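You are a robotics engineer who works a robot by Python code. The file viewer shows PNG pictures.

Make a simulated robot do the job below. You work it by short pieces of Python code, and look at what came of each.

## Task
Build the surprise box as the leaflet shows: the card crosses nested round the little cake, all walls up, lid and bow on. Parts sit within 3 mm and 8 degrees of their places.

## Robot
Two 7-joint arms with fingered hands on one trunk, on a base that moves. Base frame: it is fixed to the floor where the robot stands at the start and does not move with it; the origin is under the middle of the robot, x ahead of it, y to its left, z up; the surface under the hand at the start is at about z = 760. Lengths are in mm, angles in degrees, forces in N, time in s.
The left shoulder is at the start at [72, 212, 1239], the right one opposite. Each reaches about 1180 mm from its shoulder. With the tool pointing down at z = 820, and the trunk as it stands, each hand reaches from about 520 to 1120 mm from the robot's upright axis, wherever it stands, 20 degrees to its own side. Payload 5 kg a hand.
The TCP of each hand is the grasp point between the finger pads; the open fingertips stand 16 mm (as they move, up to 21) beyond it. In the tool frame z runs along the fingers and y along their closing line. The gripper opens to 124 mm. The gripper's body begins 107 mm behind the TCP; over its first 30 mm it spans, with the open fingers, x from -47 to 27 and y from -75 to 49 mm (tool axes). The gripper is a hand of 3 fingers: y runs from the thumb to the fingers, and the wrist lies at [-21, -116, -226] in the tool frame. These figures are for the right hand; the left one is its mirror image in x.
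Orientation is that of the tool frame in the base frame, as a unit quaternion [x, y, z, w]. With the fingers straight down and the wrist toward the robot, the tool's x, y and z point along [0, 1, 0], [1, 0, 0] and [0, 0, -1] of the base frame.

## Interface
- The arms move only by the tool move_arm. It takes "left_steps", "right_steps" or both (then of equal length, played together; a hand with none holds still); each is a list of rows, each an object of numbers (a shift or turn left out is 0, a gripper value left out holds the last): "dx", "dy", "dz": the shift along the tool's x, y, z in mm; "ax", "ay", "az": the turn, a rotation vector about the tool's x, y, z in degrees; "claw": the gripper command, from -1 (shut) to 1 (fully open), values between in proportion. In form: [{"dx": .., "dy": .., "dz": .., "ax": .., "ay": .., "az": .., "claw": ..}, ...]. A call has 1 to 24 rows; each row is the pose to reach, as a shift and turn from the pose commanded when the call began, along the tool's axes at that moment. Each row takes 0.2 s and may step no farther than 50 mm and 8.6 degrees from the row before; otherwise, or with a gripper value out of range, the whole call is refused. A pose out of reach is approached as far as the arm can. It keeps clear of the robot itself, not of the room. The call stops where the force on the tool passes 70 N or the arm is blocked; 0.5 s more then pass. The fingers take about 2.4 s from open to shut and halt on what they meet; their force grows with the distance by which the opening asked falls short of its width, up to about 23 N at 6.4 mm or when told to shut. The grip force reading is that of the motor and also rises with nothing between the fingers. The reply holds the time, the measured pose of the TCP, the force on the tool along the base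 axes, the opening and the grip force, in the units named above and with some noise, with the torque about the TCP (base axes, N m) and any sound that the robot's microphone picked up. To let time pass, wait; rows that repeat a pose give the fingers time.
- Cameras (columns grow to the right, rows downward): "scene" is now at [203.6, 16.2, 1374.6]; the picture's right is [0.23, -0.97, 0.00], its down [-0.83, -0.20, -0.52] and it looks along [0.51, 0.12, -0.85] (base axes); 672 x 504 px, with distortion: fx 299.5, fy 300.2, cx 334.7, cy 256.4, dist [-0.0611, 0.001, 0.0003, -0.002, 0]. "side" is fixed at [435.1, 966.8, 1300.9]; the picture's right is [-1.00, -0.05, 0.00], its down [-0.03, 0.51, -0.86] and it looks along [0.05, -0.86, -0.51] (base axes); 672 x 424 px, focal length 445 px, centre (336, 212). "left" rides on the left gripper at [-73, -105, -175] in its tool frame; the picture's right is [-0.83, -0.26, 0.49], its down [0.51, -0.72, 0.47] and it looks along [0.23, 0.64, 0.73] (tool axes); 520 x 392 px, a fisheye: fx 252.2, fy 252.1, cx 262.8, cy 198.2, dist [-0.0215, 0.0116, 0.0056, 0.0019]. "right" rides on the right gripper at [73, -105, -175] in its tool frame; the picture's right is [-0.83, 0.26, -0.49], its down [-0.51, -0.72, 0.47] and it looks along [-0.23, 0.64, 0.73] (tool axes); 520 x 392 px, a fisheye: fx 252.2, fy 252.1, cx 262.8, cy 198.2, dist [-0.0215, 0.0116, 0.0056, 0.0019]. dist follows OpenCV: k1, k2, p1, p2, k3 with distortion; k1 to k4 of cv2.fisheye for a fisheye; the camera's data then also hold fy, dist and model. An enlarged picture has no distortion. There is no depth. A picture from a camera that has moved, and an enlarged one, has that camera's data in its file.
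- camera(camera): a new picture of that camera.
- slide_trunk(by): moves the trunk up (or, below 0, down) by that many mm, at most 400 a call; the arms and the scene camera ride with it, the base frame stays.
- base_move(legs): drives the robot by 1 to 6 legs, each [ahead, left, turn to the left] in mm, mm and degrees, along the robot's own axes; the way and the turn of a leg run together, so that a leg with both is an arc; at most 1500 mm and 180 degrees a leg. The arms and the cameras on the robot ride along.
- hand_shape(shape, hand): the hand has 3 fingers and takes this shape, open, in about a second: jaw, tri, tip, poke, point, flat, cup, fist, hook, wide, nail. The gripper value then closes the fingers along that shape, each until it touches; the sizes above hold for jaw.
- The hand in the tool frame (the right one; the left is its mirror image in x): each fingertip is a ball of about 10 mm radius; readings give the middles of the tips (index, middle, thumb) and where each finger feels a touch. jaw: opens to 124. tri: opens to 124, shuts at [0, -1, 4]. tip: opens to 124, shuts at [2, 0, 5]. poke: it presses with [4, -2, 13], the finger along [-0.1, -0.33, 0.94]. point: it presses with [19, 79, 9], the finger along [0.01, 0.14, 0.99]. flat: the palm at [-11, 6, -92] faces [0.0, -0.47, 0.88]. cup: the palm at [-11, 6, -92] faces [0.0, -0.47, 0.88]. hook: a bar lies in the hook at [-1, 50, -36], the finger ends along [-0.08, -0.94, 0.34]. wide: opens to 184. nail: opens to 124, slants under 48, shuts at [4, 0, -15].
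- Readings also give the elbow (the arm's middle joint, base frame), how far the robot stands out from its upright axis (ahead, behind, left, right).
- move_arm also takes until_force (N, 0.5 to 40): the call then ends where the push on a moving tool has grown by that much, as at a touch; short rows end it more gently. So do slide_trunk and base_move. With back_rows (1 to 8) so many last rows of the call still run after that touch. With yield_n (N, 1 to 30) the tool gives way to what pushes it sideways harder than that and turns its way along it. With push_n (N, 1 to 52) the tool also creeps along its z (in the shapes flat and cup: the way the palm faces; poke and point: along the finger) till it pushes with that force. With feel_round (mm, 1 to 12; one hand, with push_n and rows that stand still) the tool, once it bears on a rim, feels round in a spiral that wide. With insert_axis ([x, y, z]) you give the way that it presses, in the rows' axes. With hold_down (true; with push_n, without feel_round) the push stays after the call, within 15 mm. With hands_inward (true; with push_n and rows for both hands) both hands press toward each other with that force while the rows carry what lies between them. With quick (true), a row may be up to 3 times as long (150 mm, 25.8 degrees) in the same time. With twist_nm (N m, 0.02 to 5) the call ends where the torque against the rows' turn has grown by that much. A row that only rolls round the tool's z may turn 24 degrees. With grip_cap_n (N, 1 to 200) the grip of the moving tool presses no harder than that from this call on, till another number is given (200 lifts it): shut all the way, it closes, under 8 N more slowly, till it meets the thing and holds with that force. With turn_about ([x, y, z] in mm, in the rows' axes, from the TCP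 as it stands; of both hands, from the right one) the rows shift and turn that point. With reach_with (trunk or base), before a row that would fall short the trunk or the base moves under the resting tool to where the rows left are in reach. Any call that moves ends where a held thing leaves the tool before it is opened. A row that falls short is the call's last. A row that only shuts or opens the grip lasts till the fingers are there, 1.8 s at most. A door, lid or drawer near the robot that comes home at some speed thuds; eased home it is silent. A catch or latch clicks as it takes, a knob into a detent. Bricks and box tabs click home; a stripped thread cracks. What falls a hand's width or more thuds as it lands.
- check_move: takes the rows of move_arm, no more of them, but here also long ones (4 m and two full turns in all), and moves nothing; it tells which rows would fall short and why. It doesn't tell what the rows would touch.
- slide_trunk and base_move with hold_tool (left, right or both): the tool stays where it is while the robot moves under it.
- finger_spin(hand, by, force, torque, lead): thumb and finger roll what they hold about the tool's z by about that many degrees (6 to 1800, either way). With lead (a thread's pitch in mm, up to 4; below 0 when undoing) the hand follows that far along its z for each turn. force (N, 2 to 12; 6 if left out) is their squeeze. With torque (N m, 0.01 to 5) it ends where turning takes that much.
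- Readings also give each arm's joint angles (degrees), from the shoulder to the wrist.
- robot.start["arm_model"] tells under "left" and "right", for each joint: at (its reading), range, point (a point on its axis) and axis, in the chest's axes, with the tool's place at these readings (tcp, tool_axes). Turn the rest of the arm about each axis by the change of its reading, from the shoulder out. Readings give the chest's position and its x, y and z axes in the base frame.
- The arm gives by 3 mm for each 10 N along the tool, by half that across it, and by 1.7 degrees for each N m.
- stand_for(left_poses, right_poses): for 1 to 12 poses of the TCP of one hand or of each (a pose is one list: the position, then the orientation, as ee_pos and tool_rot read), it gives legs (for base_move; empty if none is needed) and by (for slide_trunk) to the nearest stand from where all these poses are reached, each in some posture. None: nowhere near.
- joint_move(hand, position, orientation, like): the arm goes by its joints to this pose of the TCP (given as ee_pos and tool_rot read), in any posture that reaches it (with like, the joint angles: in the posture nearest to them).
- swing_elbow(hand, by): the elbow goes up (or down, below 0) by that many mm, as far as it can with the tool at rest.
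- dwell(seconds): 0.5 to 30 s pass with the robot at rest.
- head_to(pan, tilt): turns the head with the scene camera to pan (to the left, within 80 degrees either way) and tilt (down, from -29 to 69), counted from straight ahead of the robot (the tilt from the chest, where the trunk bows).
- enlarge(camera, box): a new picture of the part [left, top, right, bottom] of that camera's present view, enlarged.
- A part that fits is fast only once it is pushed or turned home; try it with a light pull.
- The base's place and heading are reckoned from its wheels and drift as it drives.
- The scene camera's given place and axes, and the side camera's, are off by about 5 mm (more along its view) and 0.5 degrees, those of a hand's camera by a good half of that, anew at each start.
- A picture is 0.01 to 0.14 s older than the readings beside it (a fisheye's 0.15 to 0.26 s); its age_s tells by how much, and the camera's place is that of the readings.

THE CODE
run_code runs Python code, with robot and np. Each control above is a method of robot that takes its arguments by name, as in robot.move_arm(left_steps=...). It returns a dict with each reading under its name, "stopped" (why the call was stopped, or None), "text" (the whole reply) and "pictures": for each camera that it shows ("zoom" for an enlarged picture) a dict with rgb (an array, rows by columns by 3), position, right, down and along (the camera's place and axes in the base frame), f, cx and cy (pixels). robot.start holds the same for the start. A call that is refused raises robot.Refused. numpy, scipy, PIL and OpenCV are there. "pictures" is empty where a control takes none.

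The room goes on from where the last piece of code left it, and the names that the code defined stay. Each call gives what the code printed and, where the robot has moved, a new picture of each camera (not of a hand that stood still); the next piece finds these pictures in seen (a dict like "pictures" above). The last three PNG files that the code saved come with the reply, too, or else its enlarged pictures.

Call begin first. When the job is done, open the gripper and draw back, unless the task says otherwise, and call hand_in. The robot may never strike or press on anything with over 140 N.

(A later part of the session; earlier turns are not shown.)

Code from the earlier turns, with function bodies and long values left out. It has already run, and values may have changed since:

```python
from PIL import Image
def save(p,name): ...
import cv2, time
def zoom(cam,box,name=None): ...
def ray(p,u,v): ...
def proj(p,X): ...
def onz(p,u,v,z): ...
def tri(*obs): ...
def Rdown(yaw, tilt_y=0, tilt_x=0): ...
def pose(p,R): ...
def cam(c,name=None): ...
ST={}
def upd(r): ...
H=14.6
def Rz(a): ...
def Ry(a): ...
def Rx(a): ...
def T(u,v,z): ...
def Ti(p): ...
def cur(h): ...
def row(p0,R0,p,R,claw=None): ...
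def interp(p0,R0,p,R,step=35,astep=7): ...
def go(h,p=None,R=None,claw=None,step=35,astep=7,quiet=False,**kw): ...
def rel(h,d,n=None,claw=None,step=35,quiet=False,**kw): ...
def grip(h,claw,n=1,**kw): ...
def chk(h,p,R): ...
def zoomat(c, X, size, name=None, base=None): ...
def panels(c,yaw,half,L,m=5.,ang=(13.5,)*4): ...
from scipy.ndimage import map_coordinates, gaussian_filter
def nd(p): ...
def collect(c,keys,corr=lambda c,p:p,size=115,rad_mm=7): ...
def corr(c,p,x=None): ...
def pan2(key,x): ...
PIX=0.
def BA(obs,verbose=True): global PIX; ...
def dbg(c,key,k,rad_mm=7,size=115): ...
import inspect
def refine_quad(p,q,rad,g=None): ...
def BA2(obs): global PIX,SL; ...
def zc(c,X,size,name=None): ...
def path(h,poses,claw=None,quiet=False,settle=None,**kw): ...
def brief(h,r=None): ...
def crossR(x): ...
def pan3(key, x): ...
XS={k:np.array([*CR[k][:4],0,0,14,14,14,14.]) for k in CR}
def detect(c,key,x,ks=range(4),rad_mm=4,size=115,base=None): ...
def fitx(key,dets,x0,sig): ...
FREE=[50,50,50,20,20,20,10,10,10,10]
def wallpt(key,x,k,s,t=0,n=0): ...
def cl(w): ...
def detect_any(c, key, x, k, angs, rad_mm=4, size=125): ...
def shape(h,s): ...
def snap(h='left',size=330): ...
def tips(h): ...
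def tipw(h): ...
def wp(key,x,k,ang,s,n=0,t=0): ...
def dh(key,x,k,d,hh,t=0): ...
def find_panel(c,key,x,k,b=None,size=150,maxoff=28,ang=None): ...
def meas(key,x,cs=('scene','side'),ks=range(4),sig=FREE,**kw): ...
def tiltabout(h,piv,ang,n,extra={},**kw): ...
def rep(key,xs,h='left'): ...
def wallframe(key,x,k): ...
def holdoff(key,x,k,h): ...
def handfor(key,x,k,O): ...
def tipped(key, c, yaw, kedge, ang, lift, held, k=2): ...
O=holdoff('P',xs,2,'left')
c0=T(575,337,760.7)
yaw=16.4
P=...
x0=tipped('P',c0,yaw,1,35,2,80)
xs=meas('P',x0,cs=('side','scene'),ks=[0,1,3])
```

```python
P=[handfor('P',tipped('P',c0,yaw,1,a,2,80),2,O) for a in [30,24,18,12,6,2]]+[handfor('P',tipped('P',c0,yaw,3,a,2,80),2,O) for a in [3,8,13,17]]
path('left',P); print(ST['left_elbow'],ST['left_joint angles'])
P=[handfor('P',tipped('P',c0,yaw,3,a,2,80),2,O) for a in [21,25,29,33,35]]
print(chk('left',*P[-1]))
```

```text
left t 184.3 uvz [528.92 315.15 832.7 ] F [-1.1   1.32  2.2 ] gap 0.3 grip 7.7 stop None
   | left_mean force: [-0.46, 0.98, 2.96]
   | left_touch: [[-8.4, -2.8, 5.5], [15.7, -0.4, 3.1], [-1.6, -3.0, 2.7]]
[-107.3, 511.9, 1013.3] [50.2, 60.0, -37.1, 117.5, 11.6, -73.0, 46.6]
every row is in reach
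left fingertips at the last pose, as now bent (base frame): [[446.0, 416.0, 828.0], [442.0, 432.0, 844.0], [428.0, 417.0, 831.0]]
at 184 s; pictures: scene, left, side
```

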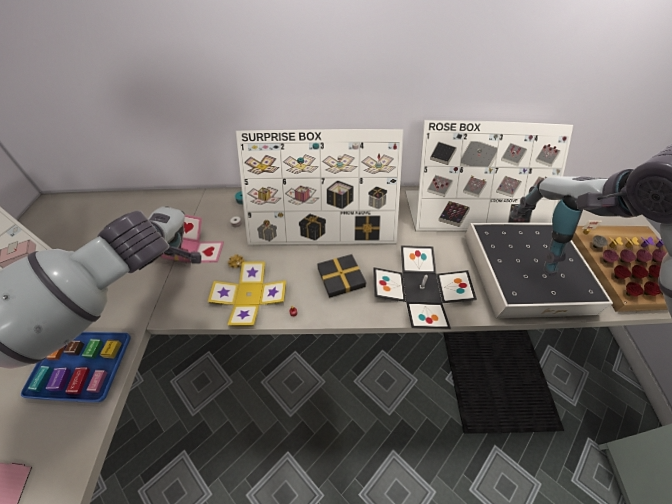

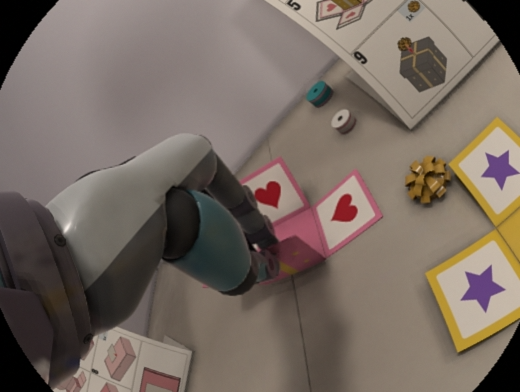

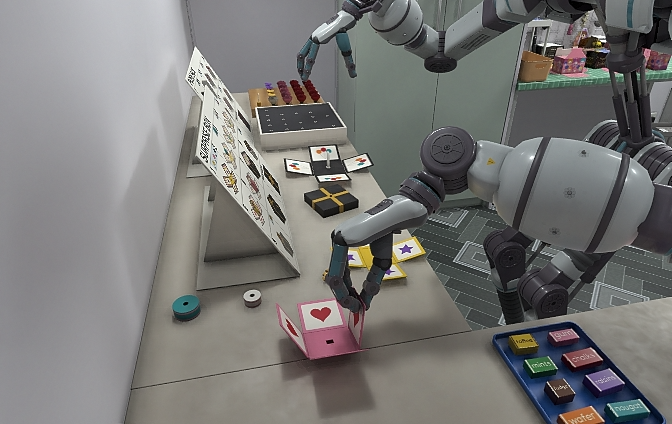

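```python
P=[handfor('P',tipped('P',c0,yaw,3,a,4,80),2,O) for a in [18,21,25,29,33,35]]
path('left',P); print(ST['left_elbow'])
P=[handfor('P',tipped('P',c0,yaw,3,a,3.5,80),2,O) for a in [30,24,18,12,7,3,0]]
path('left',P)
x0=tipped('P',c0,yaw,0,2,0,80); x0[[6,7,9]]=[59,32,32]
xs=meas('P',x0,cs=('side','scene'),ks=[0,1,3]); rep('P',xs)
zc('side',xs[:3],330,'a.png');
```

```text
left t 186.0 uvz [530.82 294.3  837.8 ] F [ 0.44  0.51 -0.2 ] gap 0.2 grip 8.4 stop None
   | left_mean force: [-0.26, 0.22, 0.0]
   | left_touch: [[-8.4, -2.1, 3.9], [16.5, 0.0, 2.3], [-0.2, -2.3, 4.2]]
[-59.2, 488.6, 984.6]
left t 188.0 uvz [529.09 334.85 828.5 ] F [ 0.19 -0.05  0.4 ] gap 0.2 grip 7.9 stop None
   | left_mean force: [-0.36, -0.19, -0.05]
   | left_touch: [[-7.9, -2.8, 4.6], [16.1, -0.8, 2.9], [-0.7, -2.3, 4.4]]
P uvz [572.52 333.29 762.43] ypr [14.3   2.31 -0.41] walls [59.34 32.   80.   33.53] [('si0', 0.03), ('sc0', 0.08), ('sc3', 0.12)]
far tip [649.67 333.33 821.31] hinge [534.56 333.49 763.96] held wall 83.1 s 60.9 t 3.1
at 188 s; pictures: scene, left, side, a.png
```

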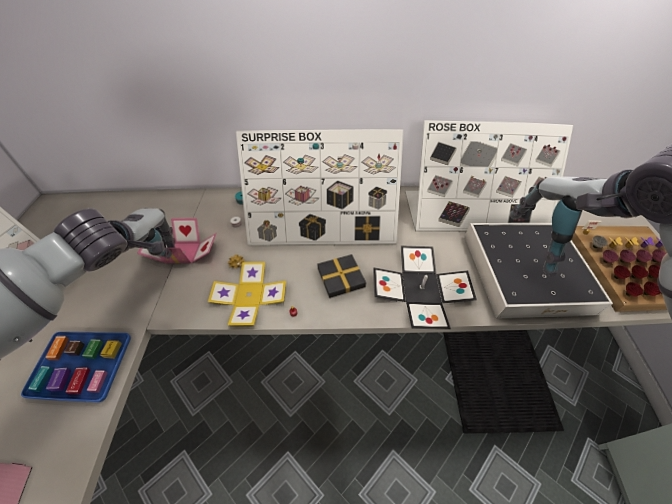

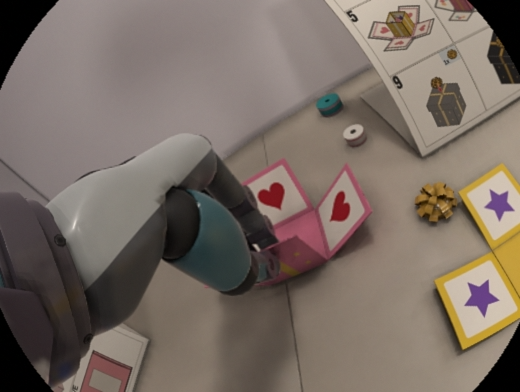

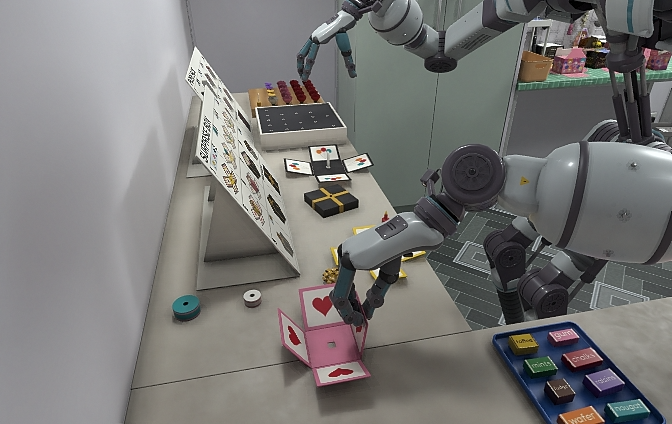

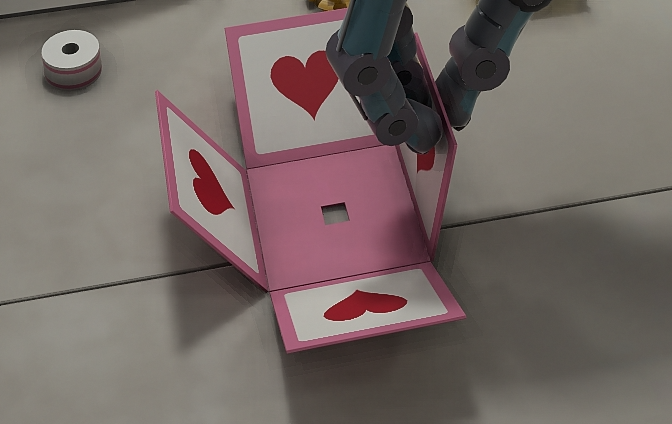

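```python
rel('left',[0,0,-2.5],n=2)
grip('left',cl(22),4)
p,R=cur('left'); go('left',p-R@[0,0,50],R,step=12,quiet=True)
go('left',T(560,335,900),Rdown(H,0,12),claw=1)
x0=xs.copy(); x0[2]=760.7; x0[4:6]=0; x0[8]=83
xs=meas('P',x0,cs=('side','scene','left'),ks=[0,1,3])
z1=zc('side',xs[:3]+[0,0,30],260,'a.png'); z2=zc('scene',xs[:3]+[0,0,30],260,'b.png')
```

```text
left t 188.9 uvz [527.45 333.72 824.9 ] F [-0.27 -0.24  0.4 ] gap 0.2 grip 8.1 stop None
   | left_mean force: [-0.06, 0.22, 0.49]
   | left_touch: [[-8.1, -3.6, 4.2], [15.1, 0.1, 2.1], [-1.3, -1.9, 3.8]]
left t 190.9 uvz [527.45 333.72 824.8 ] F [ 0.71  0.74 -0.2 ] gap 21.2 grip 0.0 stop None
   | left_mean force: [0.0, -0.08, -0.07]
left t 194.1 uvz [560.55 335.43 901.  ] F [-0.29  0.49 -1.  ] gap 116.4 grip 0.0 stop None
   | left_mean force: [0.11, 0.06, -0.41]
P uvz [573.47 333.54 760.7 ] ypr [14.13  0.03  0.15] walls [59.34 32.   83.   33.5 ] [('si3', 0.23), ('sc3', 0.08), ('le3', 0.56)]
at 194 s; pictures: scene, left, side, a.png, b.png
```

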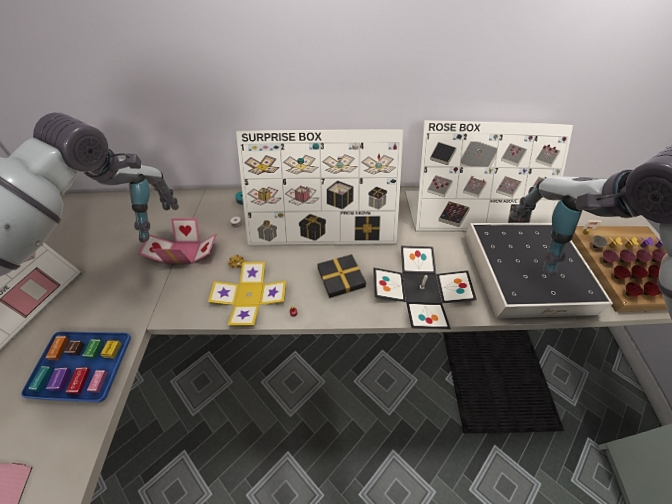

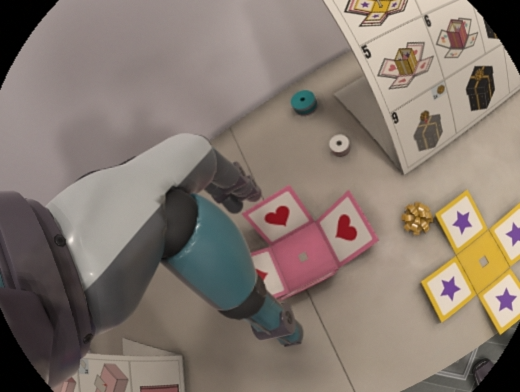

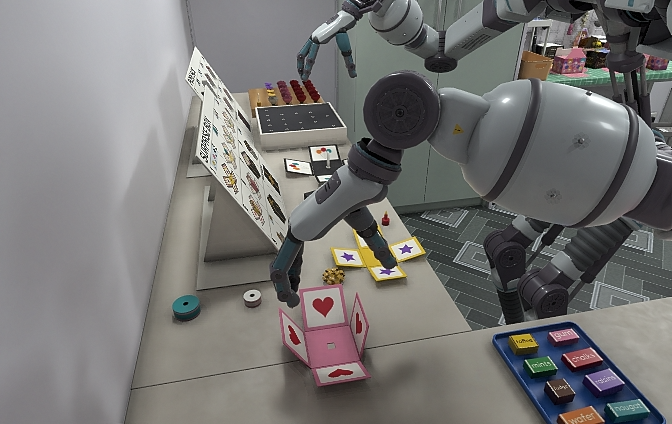

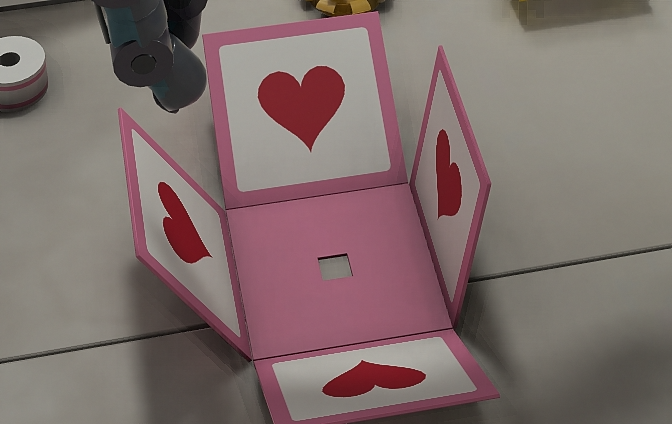

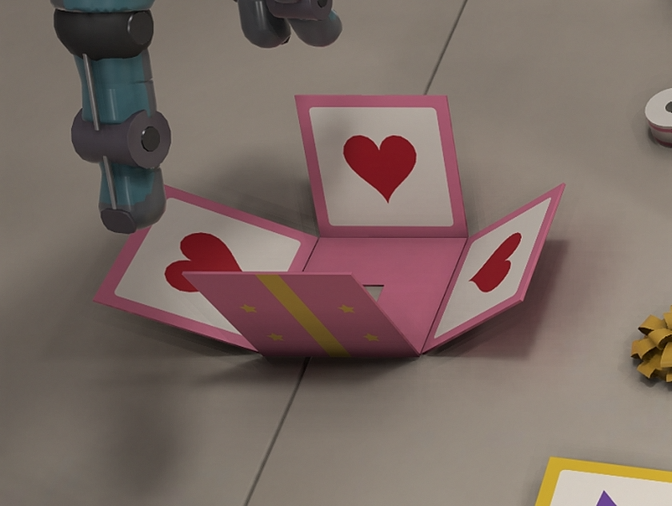

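```python
WL={'K':80.,'P':72.,'Y':62.}; WW={'K':44.,'P':37.,'Y':30.}
def outline(key,x):
    return [np.array([wallpt(key,x,k,s,t) for s,t in [(0,-WW[key]),(WL[key],-WW[key]),(WL[key],WW[key]),(0,WW[key])]]) for k in range(4)]
def draw(z,items,name=None):
    im=z['rgb'].copy()
    for Q,col in items:
        uv=proj(z,Q)-PIX
        if len(uv)==1: cv2.drawMarker(im,tuple(int(round(a)) for a in uv[0]),col,cv2.MARKER_CROSS,11,1)
        else: cv2.polylines(im,[(uv*16).round().astype(np.int32)],True,col,1,cv2.LINE_AA,4)
    if name: Image.fromarray(im).save(name)
    return im
def gimg(key,rgb):
    a=rgb.astype(float)
    if key=='K': return gaussian_filter(a[:,:,1:].min(2),.7)
    return gaussian_filter(a[:,:,1] if key=='P' else a[:,:,2],.7)
def find_panel(c,key,x,k,b=None,size=140,maxoff=16,ang=None):
    b=b or corr(c,cam(c)); Hh,W=b['rgb'].shape[:2]; xx=np.array(x,float)
    if ang is not None: xx[6+k]=ang
    Q=pan3(key,xx)[k]; X=Q.mean(0); dv=X-b['position']
    if dv@b['along']/np.linalg.norm(dv)<.5: return []
    nrm=wallframe(key,xx,k)[1][:,2]
    if -nrm@dv/np.linalg.norm(dv)<.2: return []
    uv=proj(b,X)[0]
    if uv.min()<8 or uv[0]>W-8 or uv[1]>Hh-8: return []
    z=corr(c,zoomat(c,X,size*W/Hh,base=b)); g=gimg(key,z['rgb'])
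    q0=proj(z,Q)-PIX; sc=z['f']/(dv@b['along'])
    # shift search on signed edge contrast
    cq=q0.mean(0); pin=[];pout=[]
    for i in range(4):
        a,bb=q0[i],q0[(i+1)%4]; d=(bb-a)/np.linalg.norm(bb-a); n=np.array([d[1],-d[0]]); n*=np.sign(n@(a-cq))
        for t in np.linspace(.1,.9,12): pin.append(a+(bb-a)*t-n*max(2,1.2*sc)); pout.append(a+(bb-a)*t+n*max(2,1.2*sc))
    pin=np.array(pin);pout=np.array(pout); lg=np.log(g+8)
    o=np.arange(-maxoff*sc,maxoff*sc+.1,max(1.5,.7*sc)); O=np.stack(np.meshgrid(o,o),-1).reshape(-1,1,2)
    f=lambda P: map_coordinates(lg,[(P+O)[...,1],(P+O)[...,0]],order=1,mode='nearest')
    S=np.clip(f(pin)-f(pout),-.3,.35).mean(1)-.002*np.linalg.norm(O[:,0],axis=1)/sc
    j=S.argmax()
    if S[j]<.08: return []
    for rad in (3*sc,5*sc,1.5*sc):
        q=refine_quad(z,q0+O[j,0],max(3,rad),g)
        if q is not None: return [(c,z,k,q+PIX)]
    return []
_src=inspect.getsource(refine_quad) if 0 else None
def refine_quad(p,q,rad,g=None):
    if g is None: g=gaussian_filter(p['rgb'][:,:,1:].min(2).astype(float),0.7)
    q=np.array(q,float); Hh,W=g.shape
    for it,rr in enumerate([rad,max(3,rad/3),3]):
        c=q.mean(0); lines=[]; worst=1
        for i in range(4):
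            a,b=q[i],q[(i+1)%4]; d=(b-a)/np.linalg.norm(b-a); n=np.array([d[1],-d[0]])
            if n@(a-c)<0: n=-n
            s=np.arange(-rr,rr+.01,.25); pts=[]
            for t in np.linspace(.12,.88,32):
                P=a+(b-a)*t+s[:,None]*n
                if P.min()<1 or P[:,0].max()>W-2 or P[:,1].max()>Hh-2: continue
                v=map_coordinates(g,[P[:,1],P[:,0]],order=1); dv=-(v[4:]-v[:-4])
                ins=np.array([v[max(0,j-8):j+1].max() for j in range(len(dv))])
                j=(dv*(ins>v.max()*.85)).argmax()
                if dv[j]<3 or j<2 or j>len(dv)-3: continue
                lo,hi=max(0,j-6),min(len(dv),j+7); w=np.clip(dv[lo:hi]-dv[j]*.4,0,None)
                pts.append(a+(b-a)*t+n*((s[2:-2][lo:hi]*w).sum()/w.sum()))
            if len(pts)<10: return None
            pts=np.array(pts); best=None
            for _ in range(50):
                i1,i2=np.random.choice(len(pts),2,replace=False); dd=pts[i1]-pts[i2]; dd/=np.linalg.norm(dd)
                if abs(dd@d)<.97: continue
                inl=np.abs((pts-pts[i1])@np.array([dd[1],-dd[0]]))<.7
                if best is None or inl.sum()>best.sum(): best=inl
            if best is None: return None
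            worst=min(worst,best.sum()/32); P=pts[best]; m=P.mean(0); nn=np.linalg.svd(P-m)[2][1]; lines.append((nn,nn@m))
        q=np.array([np.linalg.solve(np.array([lines[i-1][0],lines[i][0]]),np.array([lines[i-1][1],lines[i][1]])) for i in range(4)])
    return q if worst>=.42 else None
xs=meas('P',xs,cs=('side','scene')); xl=meas('P',xs,cs=('left',))
draw(z1,[(Q,(0,255,0)) for Q in outline('P',xs)],'a.png'); draw(z2,[(Q,(0,255,0)) for Q in outline('P',xs)],'b.png');
```

```text
P uvz [573.7  333.44 760.4 ] ypr [14.11  0.07 -0.04] walls [59.62 32.77 82.09 33.51] [('si0', 0.21), ('si1', 0.23), ('si2', 0.38), ('si3', 0.11), ('sc0', 0.22), ('sc3', 0.08)]
P uvz [572.93 333.8  759.19] ypr [14.13  0.36  0.01] walls [59.53 32.77 82.09 33.45] [('le0', 0.09), ('le3', 0.12)]
at 194 s; pictures: a.png, b.png
```

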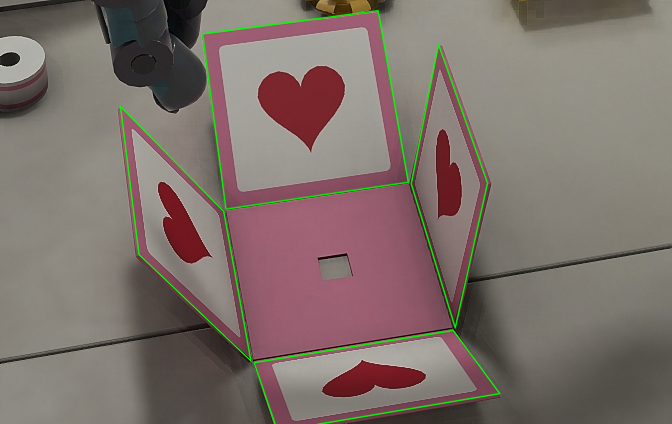

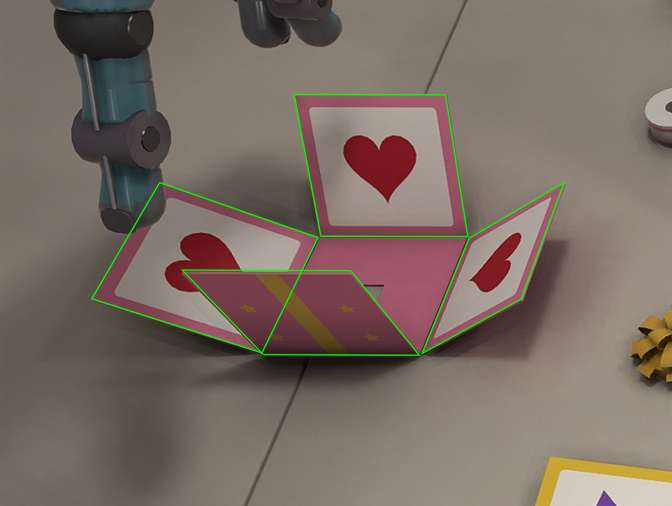

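```python
XS['P']=xs.copy(); x=xs.copy(); x[4:6]=0
grip('left',1,2)
R12=Rdown(x[3],0,12); tp=tips('left'); fm=tp[:2].mean(0)
st=wp('P',x,0,59.6,58,-24); 
go('left',st+[0,0,45]-R12@fm,R12,quiet=True); go('left',st-R12@fm,R12,step=10,quiet=True)
print([Ti(a) for a in tipw('left')],Ti(wallpt('P',x,2,72)),Ti(wallpt('P',x,0,72)))
P=[(wp('P',x,0,a,60,-12.5)-R12@fm,R12) for a in (54,57,60,63,66,69,72,75,78,81)]
path('left',P)
x0=x.copy(); x0[6]=81
xs=meas('P',x0,cs=('side','scene'))
zc('side',xs[:3]+[0,0,30],260,'a.png');
```

```text
left t 194.9 uvz [560.17 335.53 901.2 ] F [ 0.03  0.51 -1.2 ] gap 121.2 grip 0.2 stop None
   | left_mean force: [0.04, 0.03, -0.1]
   off by 2.5 0.5
[array([662.1 , 321.07, 799.31]), array([662.57, 345.06, 797.46]), array([520.85, 330.65, 832.66])] [525.8  333.85 831.72] [648.11 332.8  822.51]
left t 200.3 uvz [567.36 331.8  834.6 ] F [ 0.1  0.8 -0.1] gap 123.1 grip 0.0 stop None
   | left_mean force: [0.41, 0.15, 0.6]
P uvz [556.77 334.88 760.81] ypr [9.94 0.01 0.81] walls [81.   31.47 82.09 34.17] [('si1', 0.07), ('sc3', 0.02)]
at 200 s; pictures: scene, left, side, a.png
```

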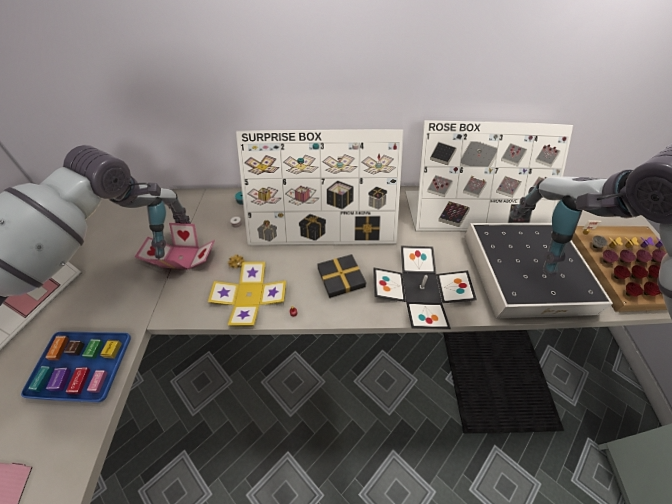

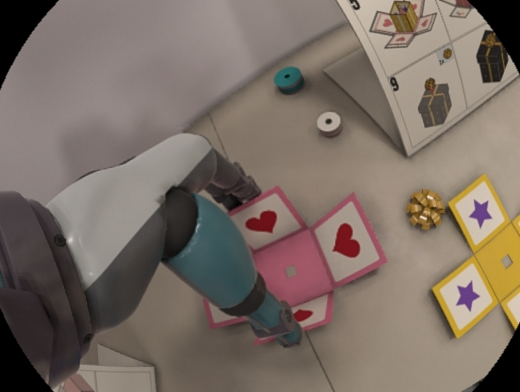

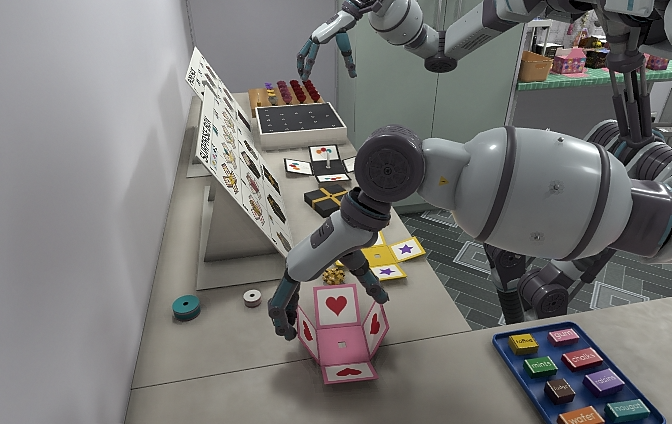

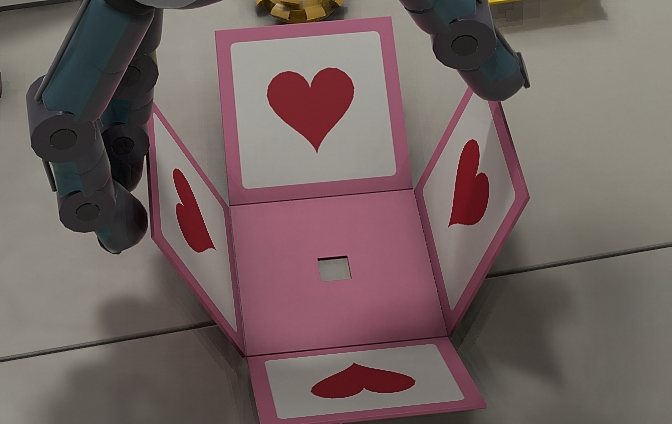

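```python
rel('left',T(6,0,0),quiet=True); rel('left',[0,0,65],quiet=True)
def meas2(key,x,cs=('scene','side'),scan={},ks=range(4),sig=FREE,maxoff=10):
    x=np.array(x,float); d=[]
    for c in cs:
        b=corr(c,cam(c))
        for k in ks:
            for a in scan.get(k,[None]):
                o=find_panel(c,key,x,k,b,ang=a,maxoff=maxoff)
                if o: d+=o; break
    return fitx(key,d,x,sig)
x0=xs.copy(); x0[6]=65; x0[8]=65
xs=meas2('P',x0,scan={0:[65,58,72],2:[65,58,72]})
z1=zc('side',xs[:3]+[0,0,30],260); draw(z1,[(Q,(0,255,0)) for Q in outline('P',xs)],'a.png');
```

```text
P uvz [556.55 334.68 760.45] ypr [ 9.92  0.11 -0.03] walls [65.88 32.68 69.91 33.56] [('sc0', 0.26), ('sc3', 0.13), ('si0', 0.23), ('si1', 0.22), ('si2', 0.36), ('si3', 0.14)]
at 202 s; pictures: scene, left, side, a.png
```

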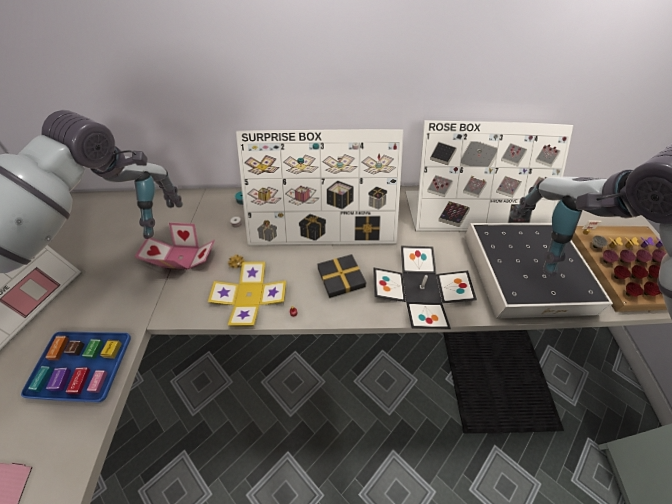

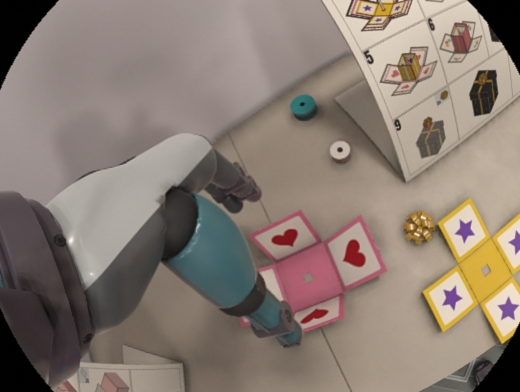

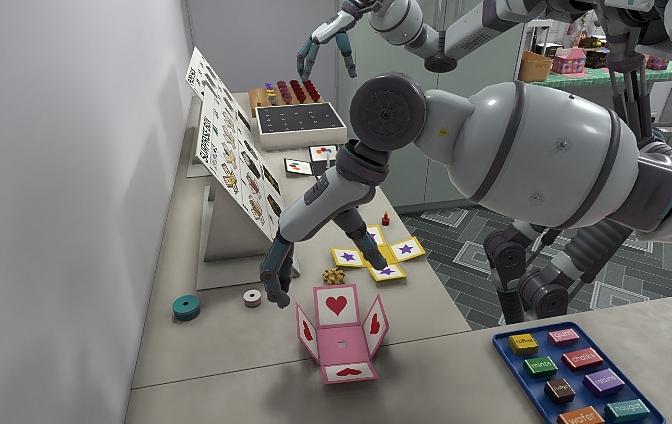

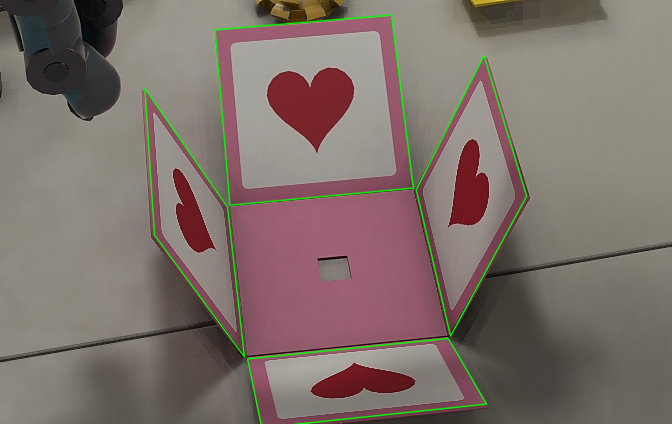

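```python
XS['P']=xs.copy(); x=xs.copy(); x[4:6]=0
R0=Rdown(x[3])
go('left',x[:3]+[0,0,125],R0,quiet=True)
shape('left','wide'); grip('left',148/92-1,4); print(tips('left'))
zc('side',cur('left')[0]+[0,0,0],300,'a.png');
```

```text
wide 183.2 [[-9.3, 100.1, -18.1], [15.6, 100.6, -16.8], [1.5, -103.1, -18.9]]
left t 206.0 uvz [555.37 335.75 886.6 ] F [-0.53 -0.07  0.  ] gap 148.5 grip 0.1 stop None
   | left_mean force: [-0.08, -0.1, -0.08]
[[ -9.2  82.9  -3.2]
 [ 15.1  83.4  -2.2]
 [  0.1 -83.6  -5.7]]
at 206 s; pictures: scene, left, side, a.png
```

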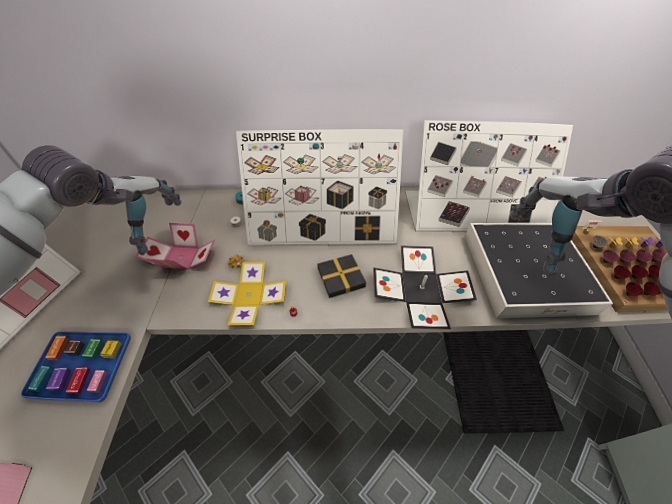

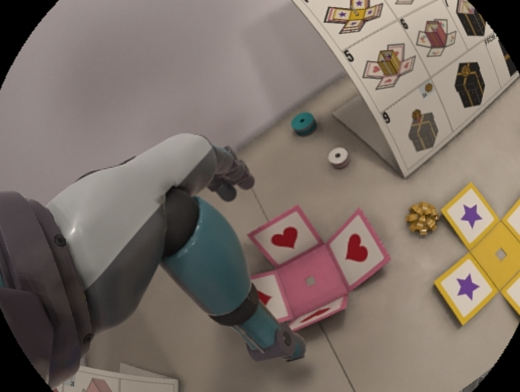

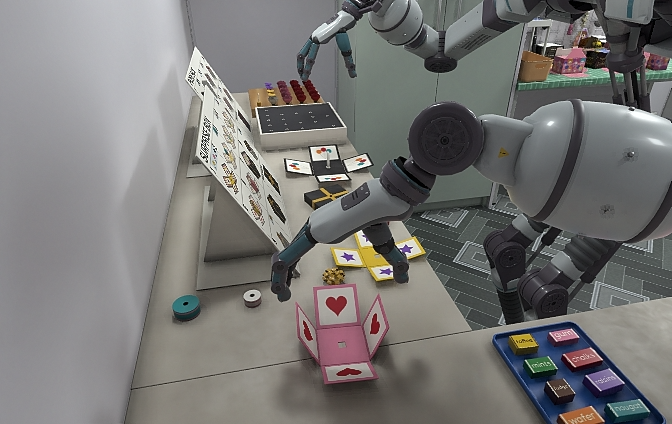

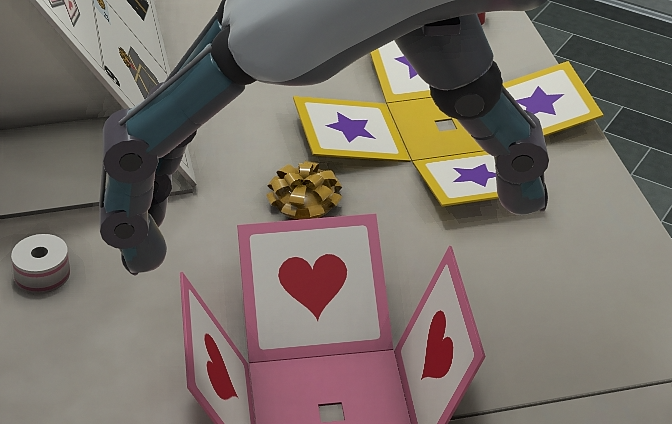

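```python
cc=x[:3]+Rz(x[3])@[2.3,0,0]
go('left',cc+[0,0,80],R0,quiet=True); go('left',cc+[0,0,54],R0,step=8)
def clw(w): return w/92-1
r=upd(robot.move_arm(left_steps=[dict(claw=clw(w)) for w in (140,132,124,116,108,100,92,84,84)],grip_cap_n=5)); brief('left',r); print(tips('left'))
x0=x.copy(); x0[6]=85; x0[8]=85
xs=meas2('P',x0,cs=('scene','side','left'),scan={0:[85,78,90],2:[85,78,90]})
z1=zc('side',xs[:3]+[0,0,30],260); draw(z1,[(Q,(0,255,0)) for Q in outline('P',xs)],'a.png');
```

```text
left t 208.2 uvz [558.61 335.52 813.6 ] F [-0.25 -0.56  0.4 ] gap 148.5 grip 0.1 stop None
   | left_mean force: [0.09, 0.18, -0.22]
left t 211.2 uvz [558.59 335.43 813.9 ] F [-0.03 -0.51  0.7 ] gap 137.0 grip 5.2 stop None
   | left_mean force: [0.03, -0.08, 0.36]
   | left_touch: [[-10.0, 62.6, -13.3], -, -]
[[ -8.   74.2   2.9]
 [ 15.1  77.    0.8]
 [  0.2 -74.1   0. ]]
P uvz [556.58 334.76 760.33] ypr [ 9.91  0.09 -0.01] walls [68.18 32.76 85.   33.71] [('sc0', 0.14), ('sc1', 0.34), ('sc3', 0.14), ('si1', 0.27), ('si3', 0.18), ('le3', 0.4)]
at 211 s; pictures: scene, left, side, a.png
```

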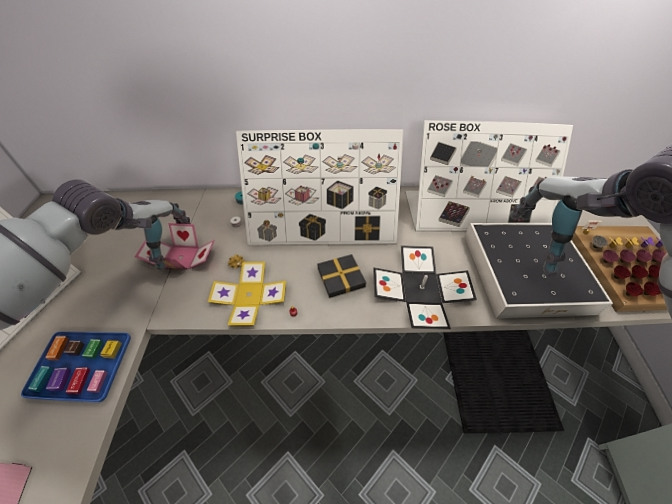

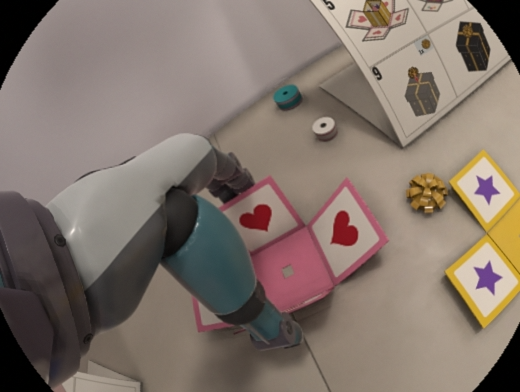

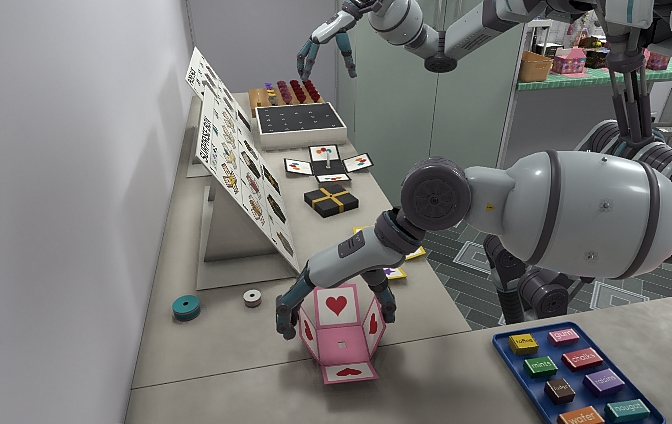

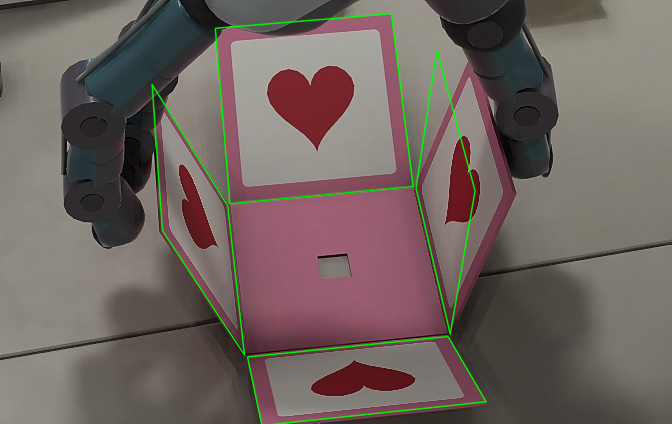

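```python
for i in range(3):
    r=grip('left',clw(84),5); print(tips('left').tolist())
zc('side',xs[:3]+[0,0,30],260,'a.png');
```

```text
left t 212.3 uvz [558.69 335.4  813.9 ] F [-0.7   0.08 -0.4 ] gap 137.0 grip 5.3 stop None
   | left_mean force: [0.4, -0.15, 0.55]
   | left_touch: [[-10.0, 63.3, -13.4], -, -]
[[-8.1, 73.6, 1.5], [15.1, 77.0, 0.8], [0.2, -74.1, 0.0]]
left t 213.4 uvz [558.69 335.4  813.9 ] F [ 0.35 -1.02  1.7 ] gap 137.0 grip 5.3 stop None
   | left_mean force: [0.27, 0.13, 0.63]
   | left_touch: [[-10.3, 62.7, -12.4], -, -]
[[-8.1, 73.6, 1.5], [15.1, 77.0, 0.8], [0.2, -74.1, 0.0]]
left t 214.5 uvz [558.69 335.4  813.9 ] F [ 0.07 -0.12  0.7 ] gap 137.0 grip 4.7 stop None
   | left_mean force: [0.11, 0.12, 0.78]
   | left_touch: [[-10.3, 61.8, -12.8], -, -]
[[-8.1, 73.6, 1.5], [15.1, 77.0, 0.8], [0.2, -74.1, 0.0]]
at 215 s; pictures: scene, side, a.png
```

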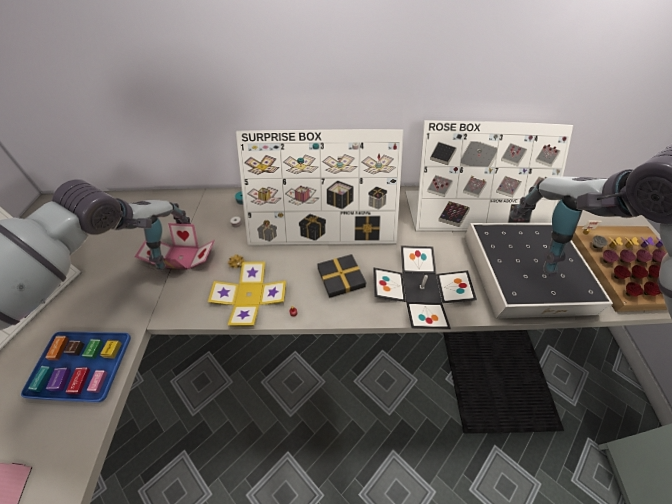

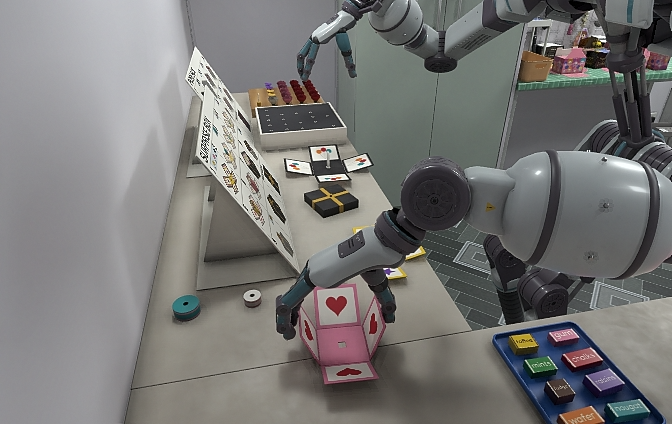

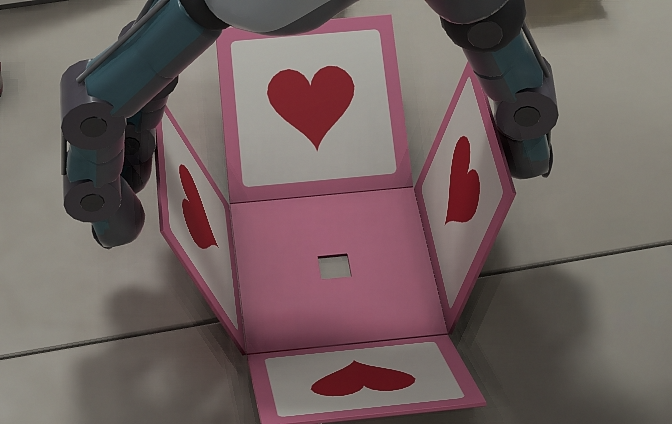

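```python
r=rel('left',[0,0,7],n=3); print(tips('left').tolist())
r=upd(robot.move_arm(left_steps=[dict(claw=clw(w)) for w in (120,112,104,104)],grip_cap_n=9)); brief('left',r); print(tips('left').tolist())
zc('side',xs[:3]+[0,0,30],260,'a.png');
```

```text
left t 215.7 uvz [560.8 333.2 820.5] F [0.45 0.92 0.4 ] gap 107.7 grip 0.0 stop stopped in row 4 (left hand): the held thing left the tool; the commanded pose is now the measured one
   | stopped in row 4 (left hand): the held thing left the tool; the commanded pose is now the measured one
[[-8.3, 63.5, 5.2], [15.4, 63.9, 4.7], [-0.1, -65.1, 4.2]]
left t 218.7 uvz [560.8 333.2 820.3] F [0.06 1.02 0.1 ] gap 103.6 grip 0.1 stop None
   | left_mean force: [0.05, -0.02, 0.05]
[[-8.0, 62.2, 5.5], [15.0, 62.2, 5.4], [-0.4, -62.9, 3.4]]
at 219 s; pictures: scene, left, side, a.png
```

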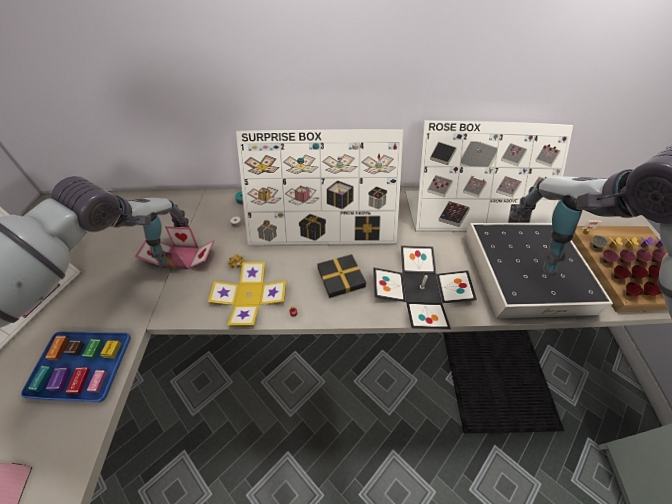

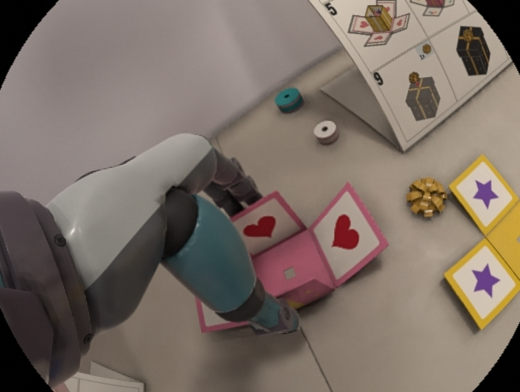

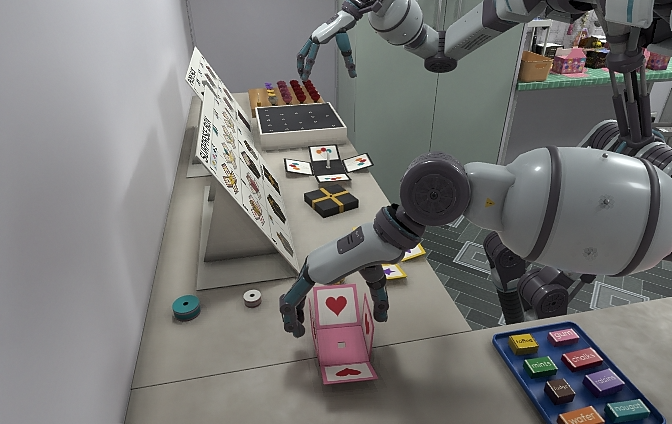

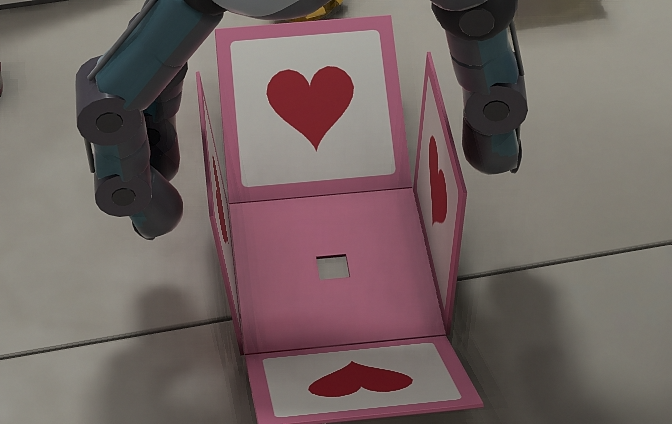

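```python
xs=meas2('P',xs,cs=('scene','left','side'),ks=[0,1,3],scan={0:[83,77,90]}); x=xs.copy(); x[4:6]=0
R0=Rdown(x[3])
go('left',x[:3]+[0,0,45],R0,step=10,quiet=True); go('left',x[:3]+[0,0,21],R0,step=6)
zc('side',xs[:3]+[0,0,30],260,'a.png');
r=upd(robot.move_arm(left_steps=[dict(claw=clw(w)) for w in (96,88,82,82)],grip_cap_n=5)); brief('left',r); print(tips('left').tolist())
zc('side',xs[:3]+[0,0,30],260,'b.png');
```

```text
P uvz [557.15 335.05 760.64] ypr [9.62 0.23 0.32] walls [83.7  32.15 85.   33.87] [('sc0', 0.27), ('sc3', 0.14), ('le3', 0.45), ('si1', 0.19), ('si3', 0.22)]
   off by 3.1 0.3
left t 220.9 uvz [559.8  335.32 783.1 ] F [-0.17 -0.27 -0.1 ] gap 103.6 grip 0.1 stop None
   | left_mean force: [0.5, 0.16, 0.08]
   off by 3.0 0.4
left t 222.6 uvz [559.73 335.44 783.2 ] F [-0.38  0.51  0.8 ] gap 82.4 grip 4.2 stop None
   | left_mean force: [-0.15, -0.37, 0.11]
[[-8.3, 49.8, 4.9], [15.1, 50.5, 4.7], [0.0, -51.2, 3.7]]
at 223 s; pictures: scene, left, side, a.png, b.png
```

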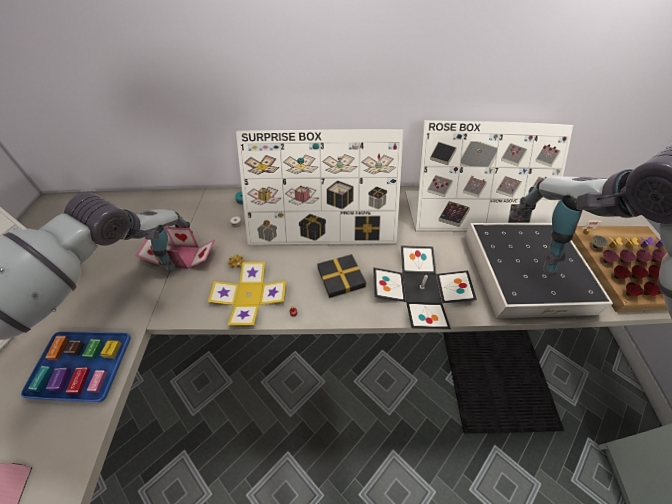

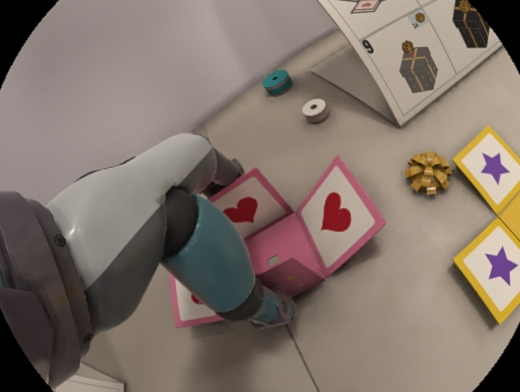

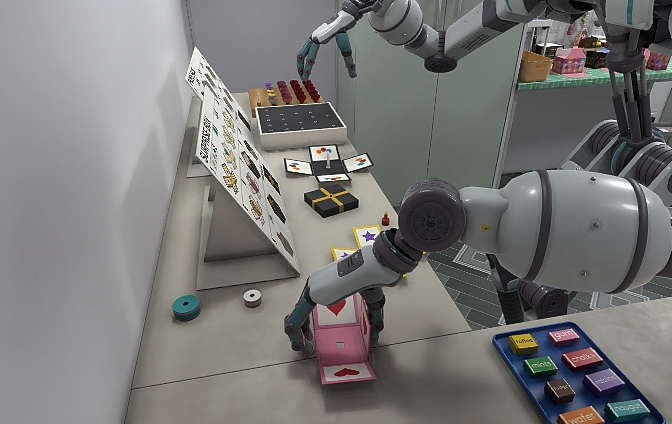

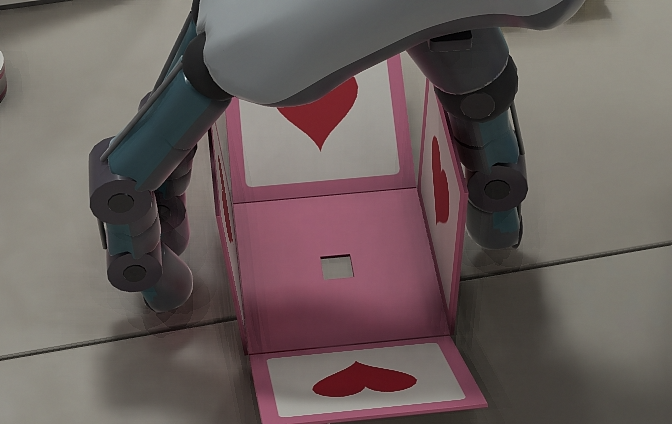

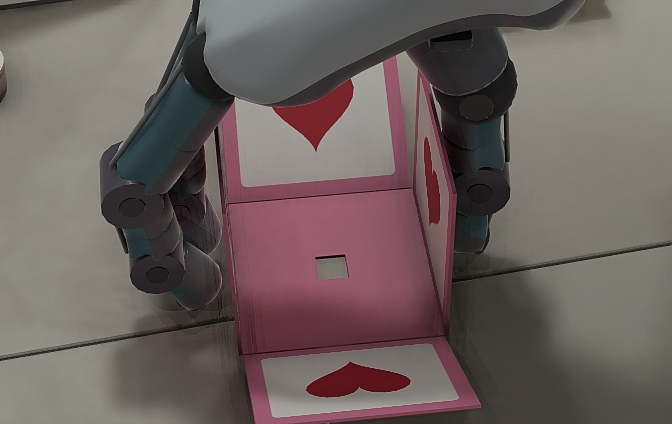

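```python
r=upd(robot.move_arm(left_steps=[dict(claw=clw(w)) for w in (76,70,66,66,66)],grip_cap_n=6)); brief('left',r); print(tips('left').tolist())
xs=meas2('P',xs,cs=('scene','left','side'),ks=[0,1,3],scan={0:[90,95,100]})
zc('side',xs[:3]+[0,0,30],260,'b.png');
```

```text
left t 223.8 uvz [559.83 335.42 783.1 ] F [ 0.1  -0.03 -0.1 ] gap 67.9 grip 5.8 stop None
   | left_mean force: [-0.19, -0.15, 0.03]
   | left_touch: [[-8.6, 36.1, 6.0], [15.4, 36.1, 5.0], [0.1, -35.1, 4.8]]
[[-8.9, 43.3, 4.5], [14.8, 44.0, 4.5], [-0.1, -45.1, 4.0]]
P uvz [559.8  335.08 760.71] ypr [8.87 0.58 0.78] walls [100.83  32.22  85.    33.76] [('sc0', 0.26), ('sc3', 0.28), ('le3', 0.58), ('si1', 0.32)]
at 224 s; pictures: scene, left, side, b.png
```

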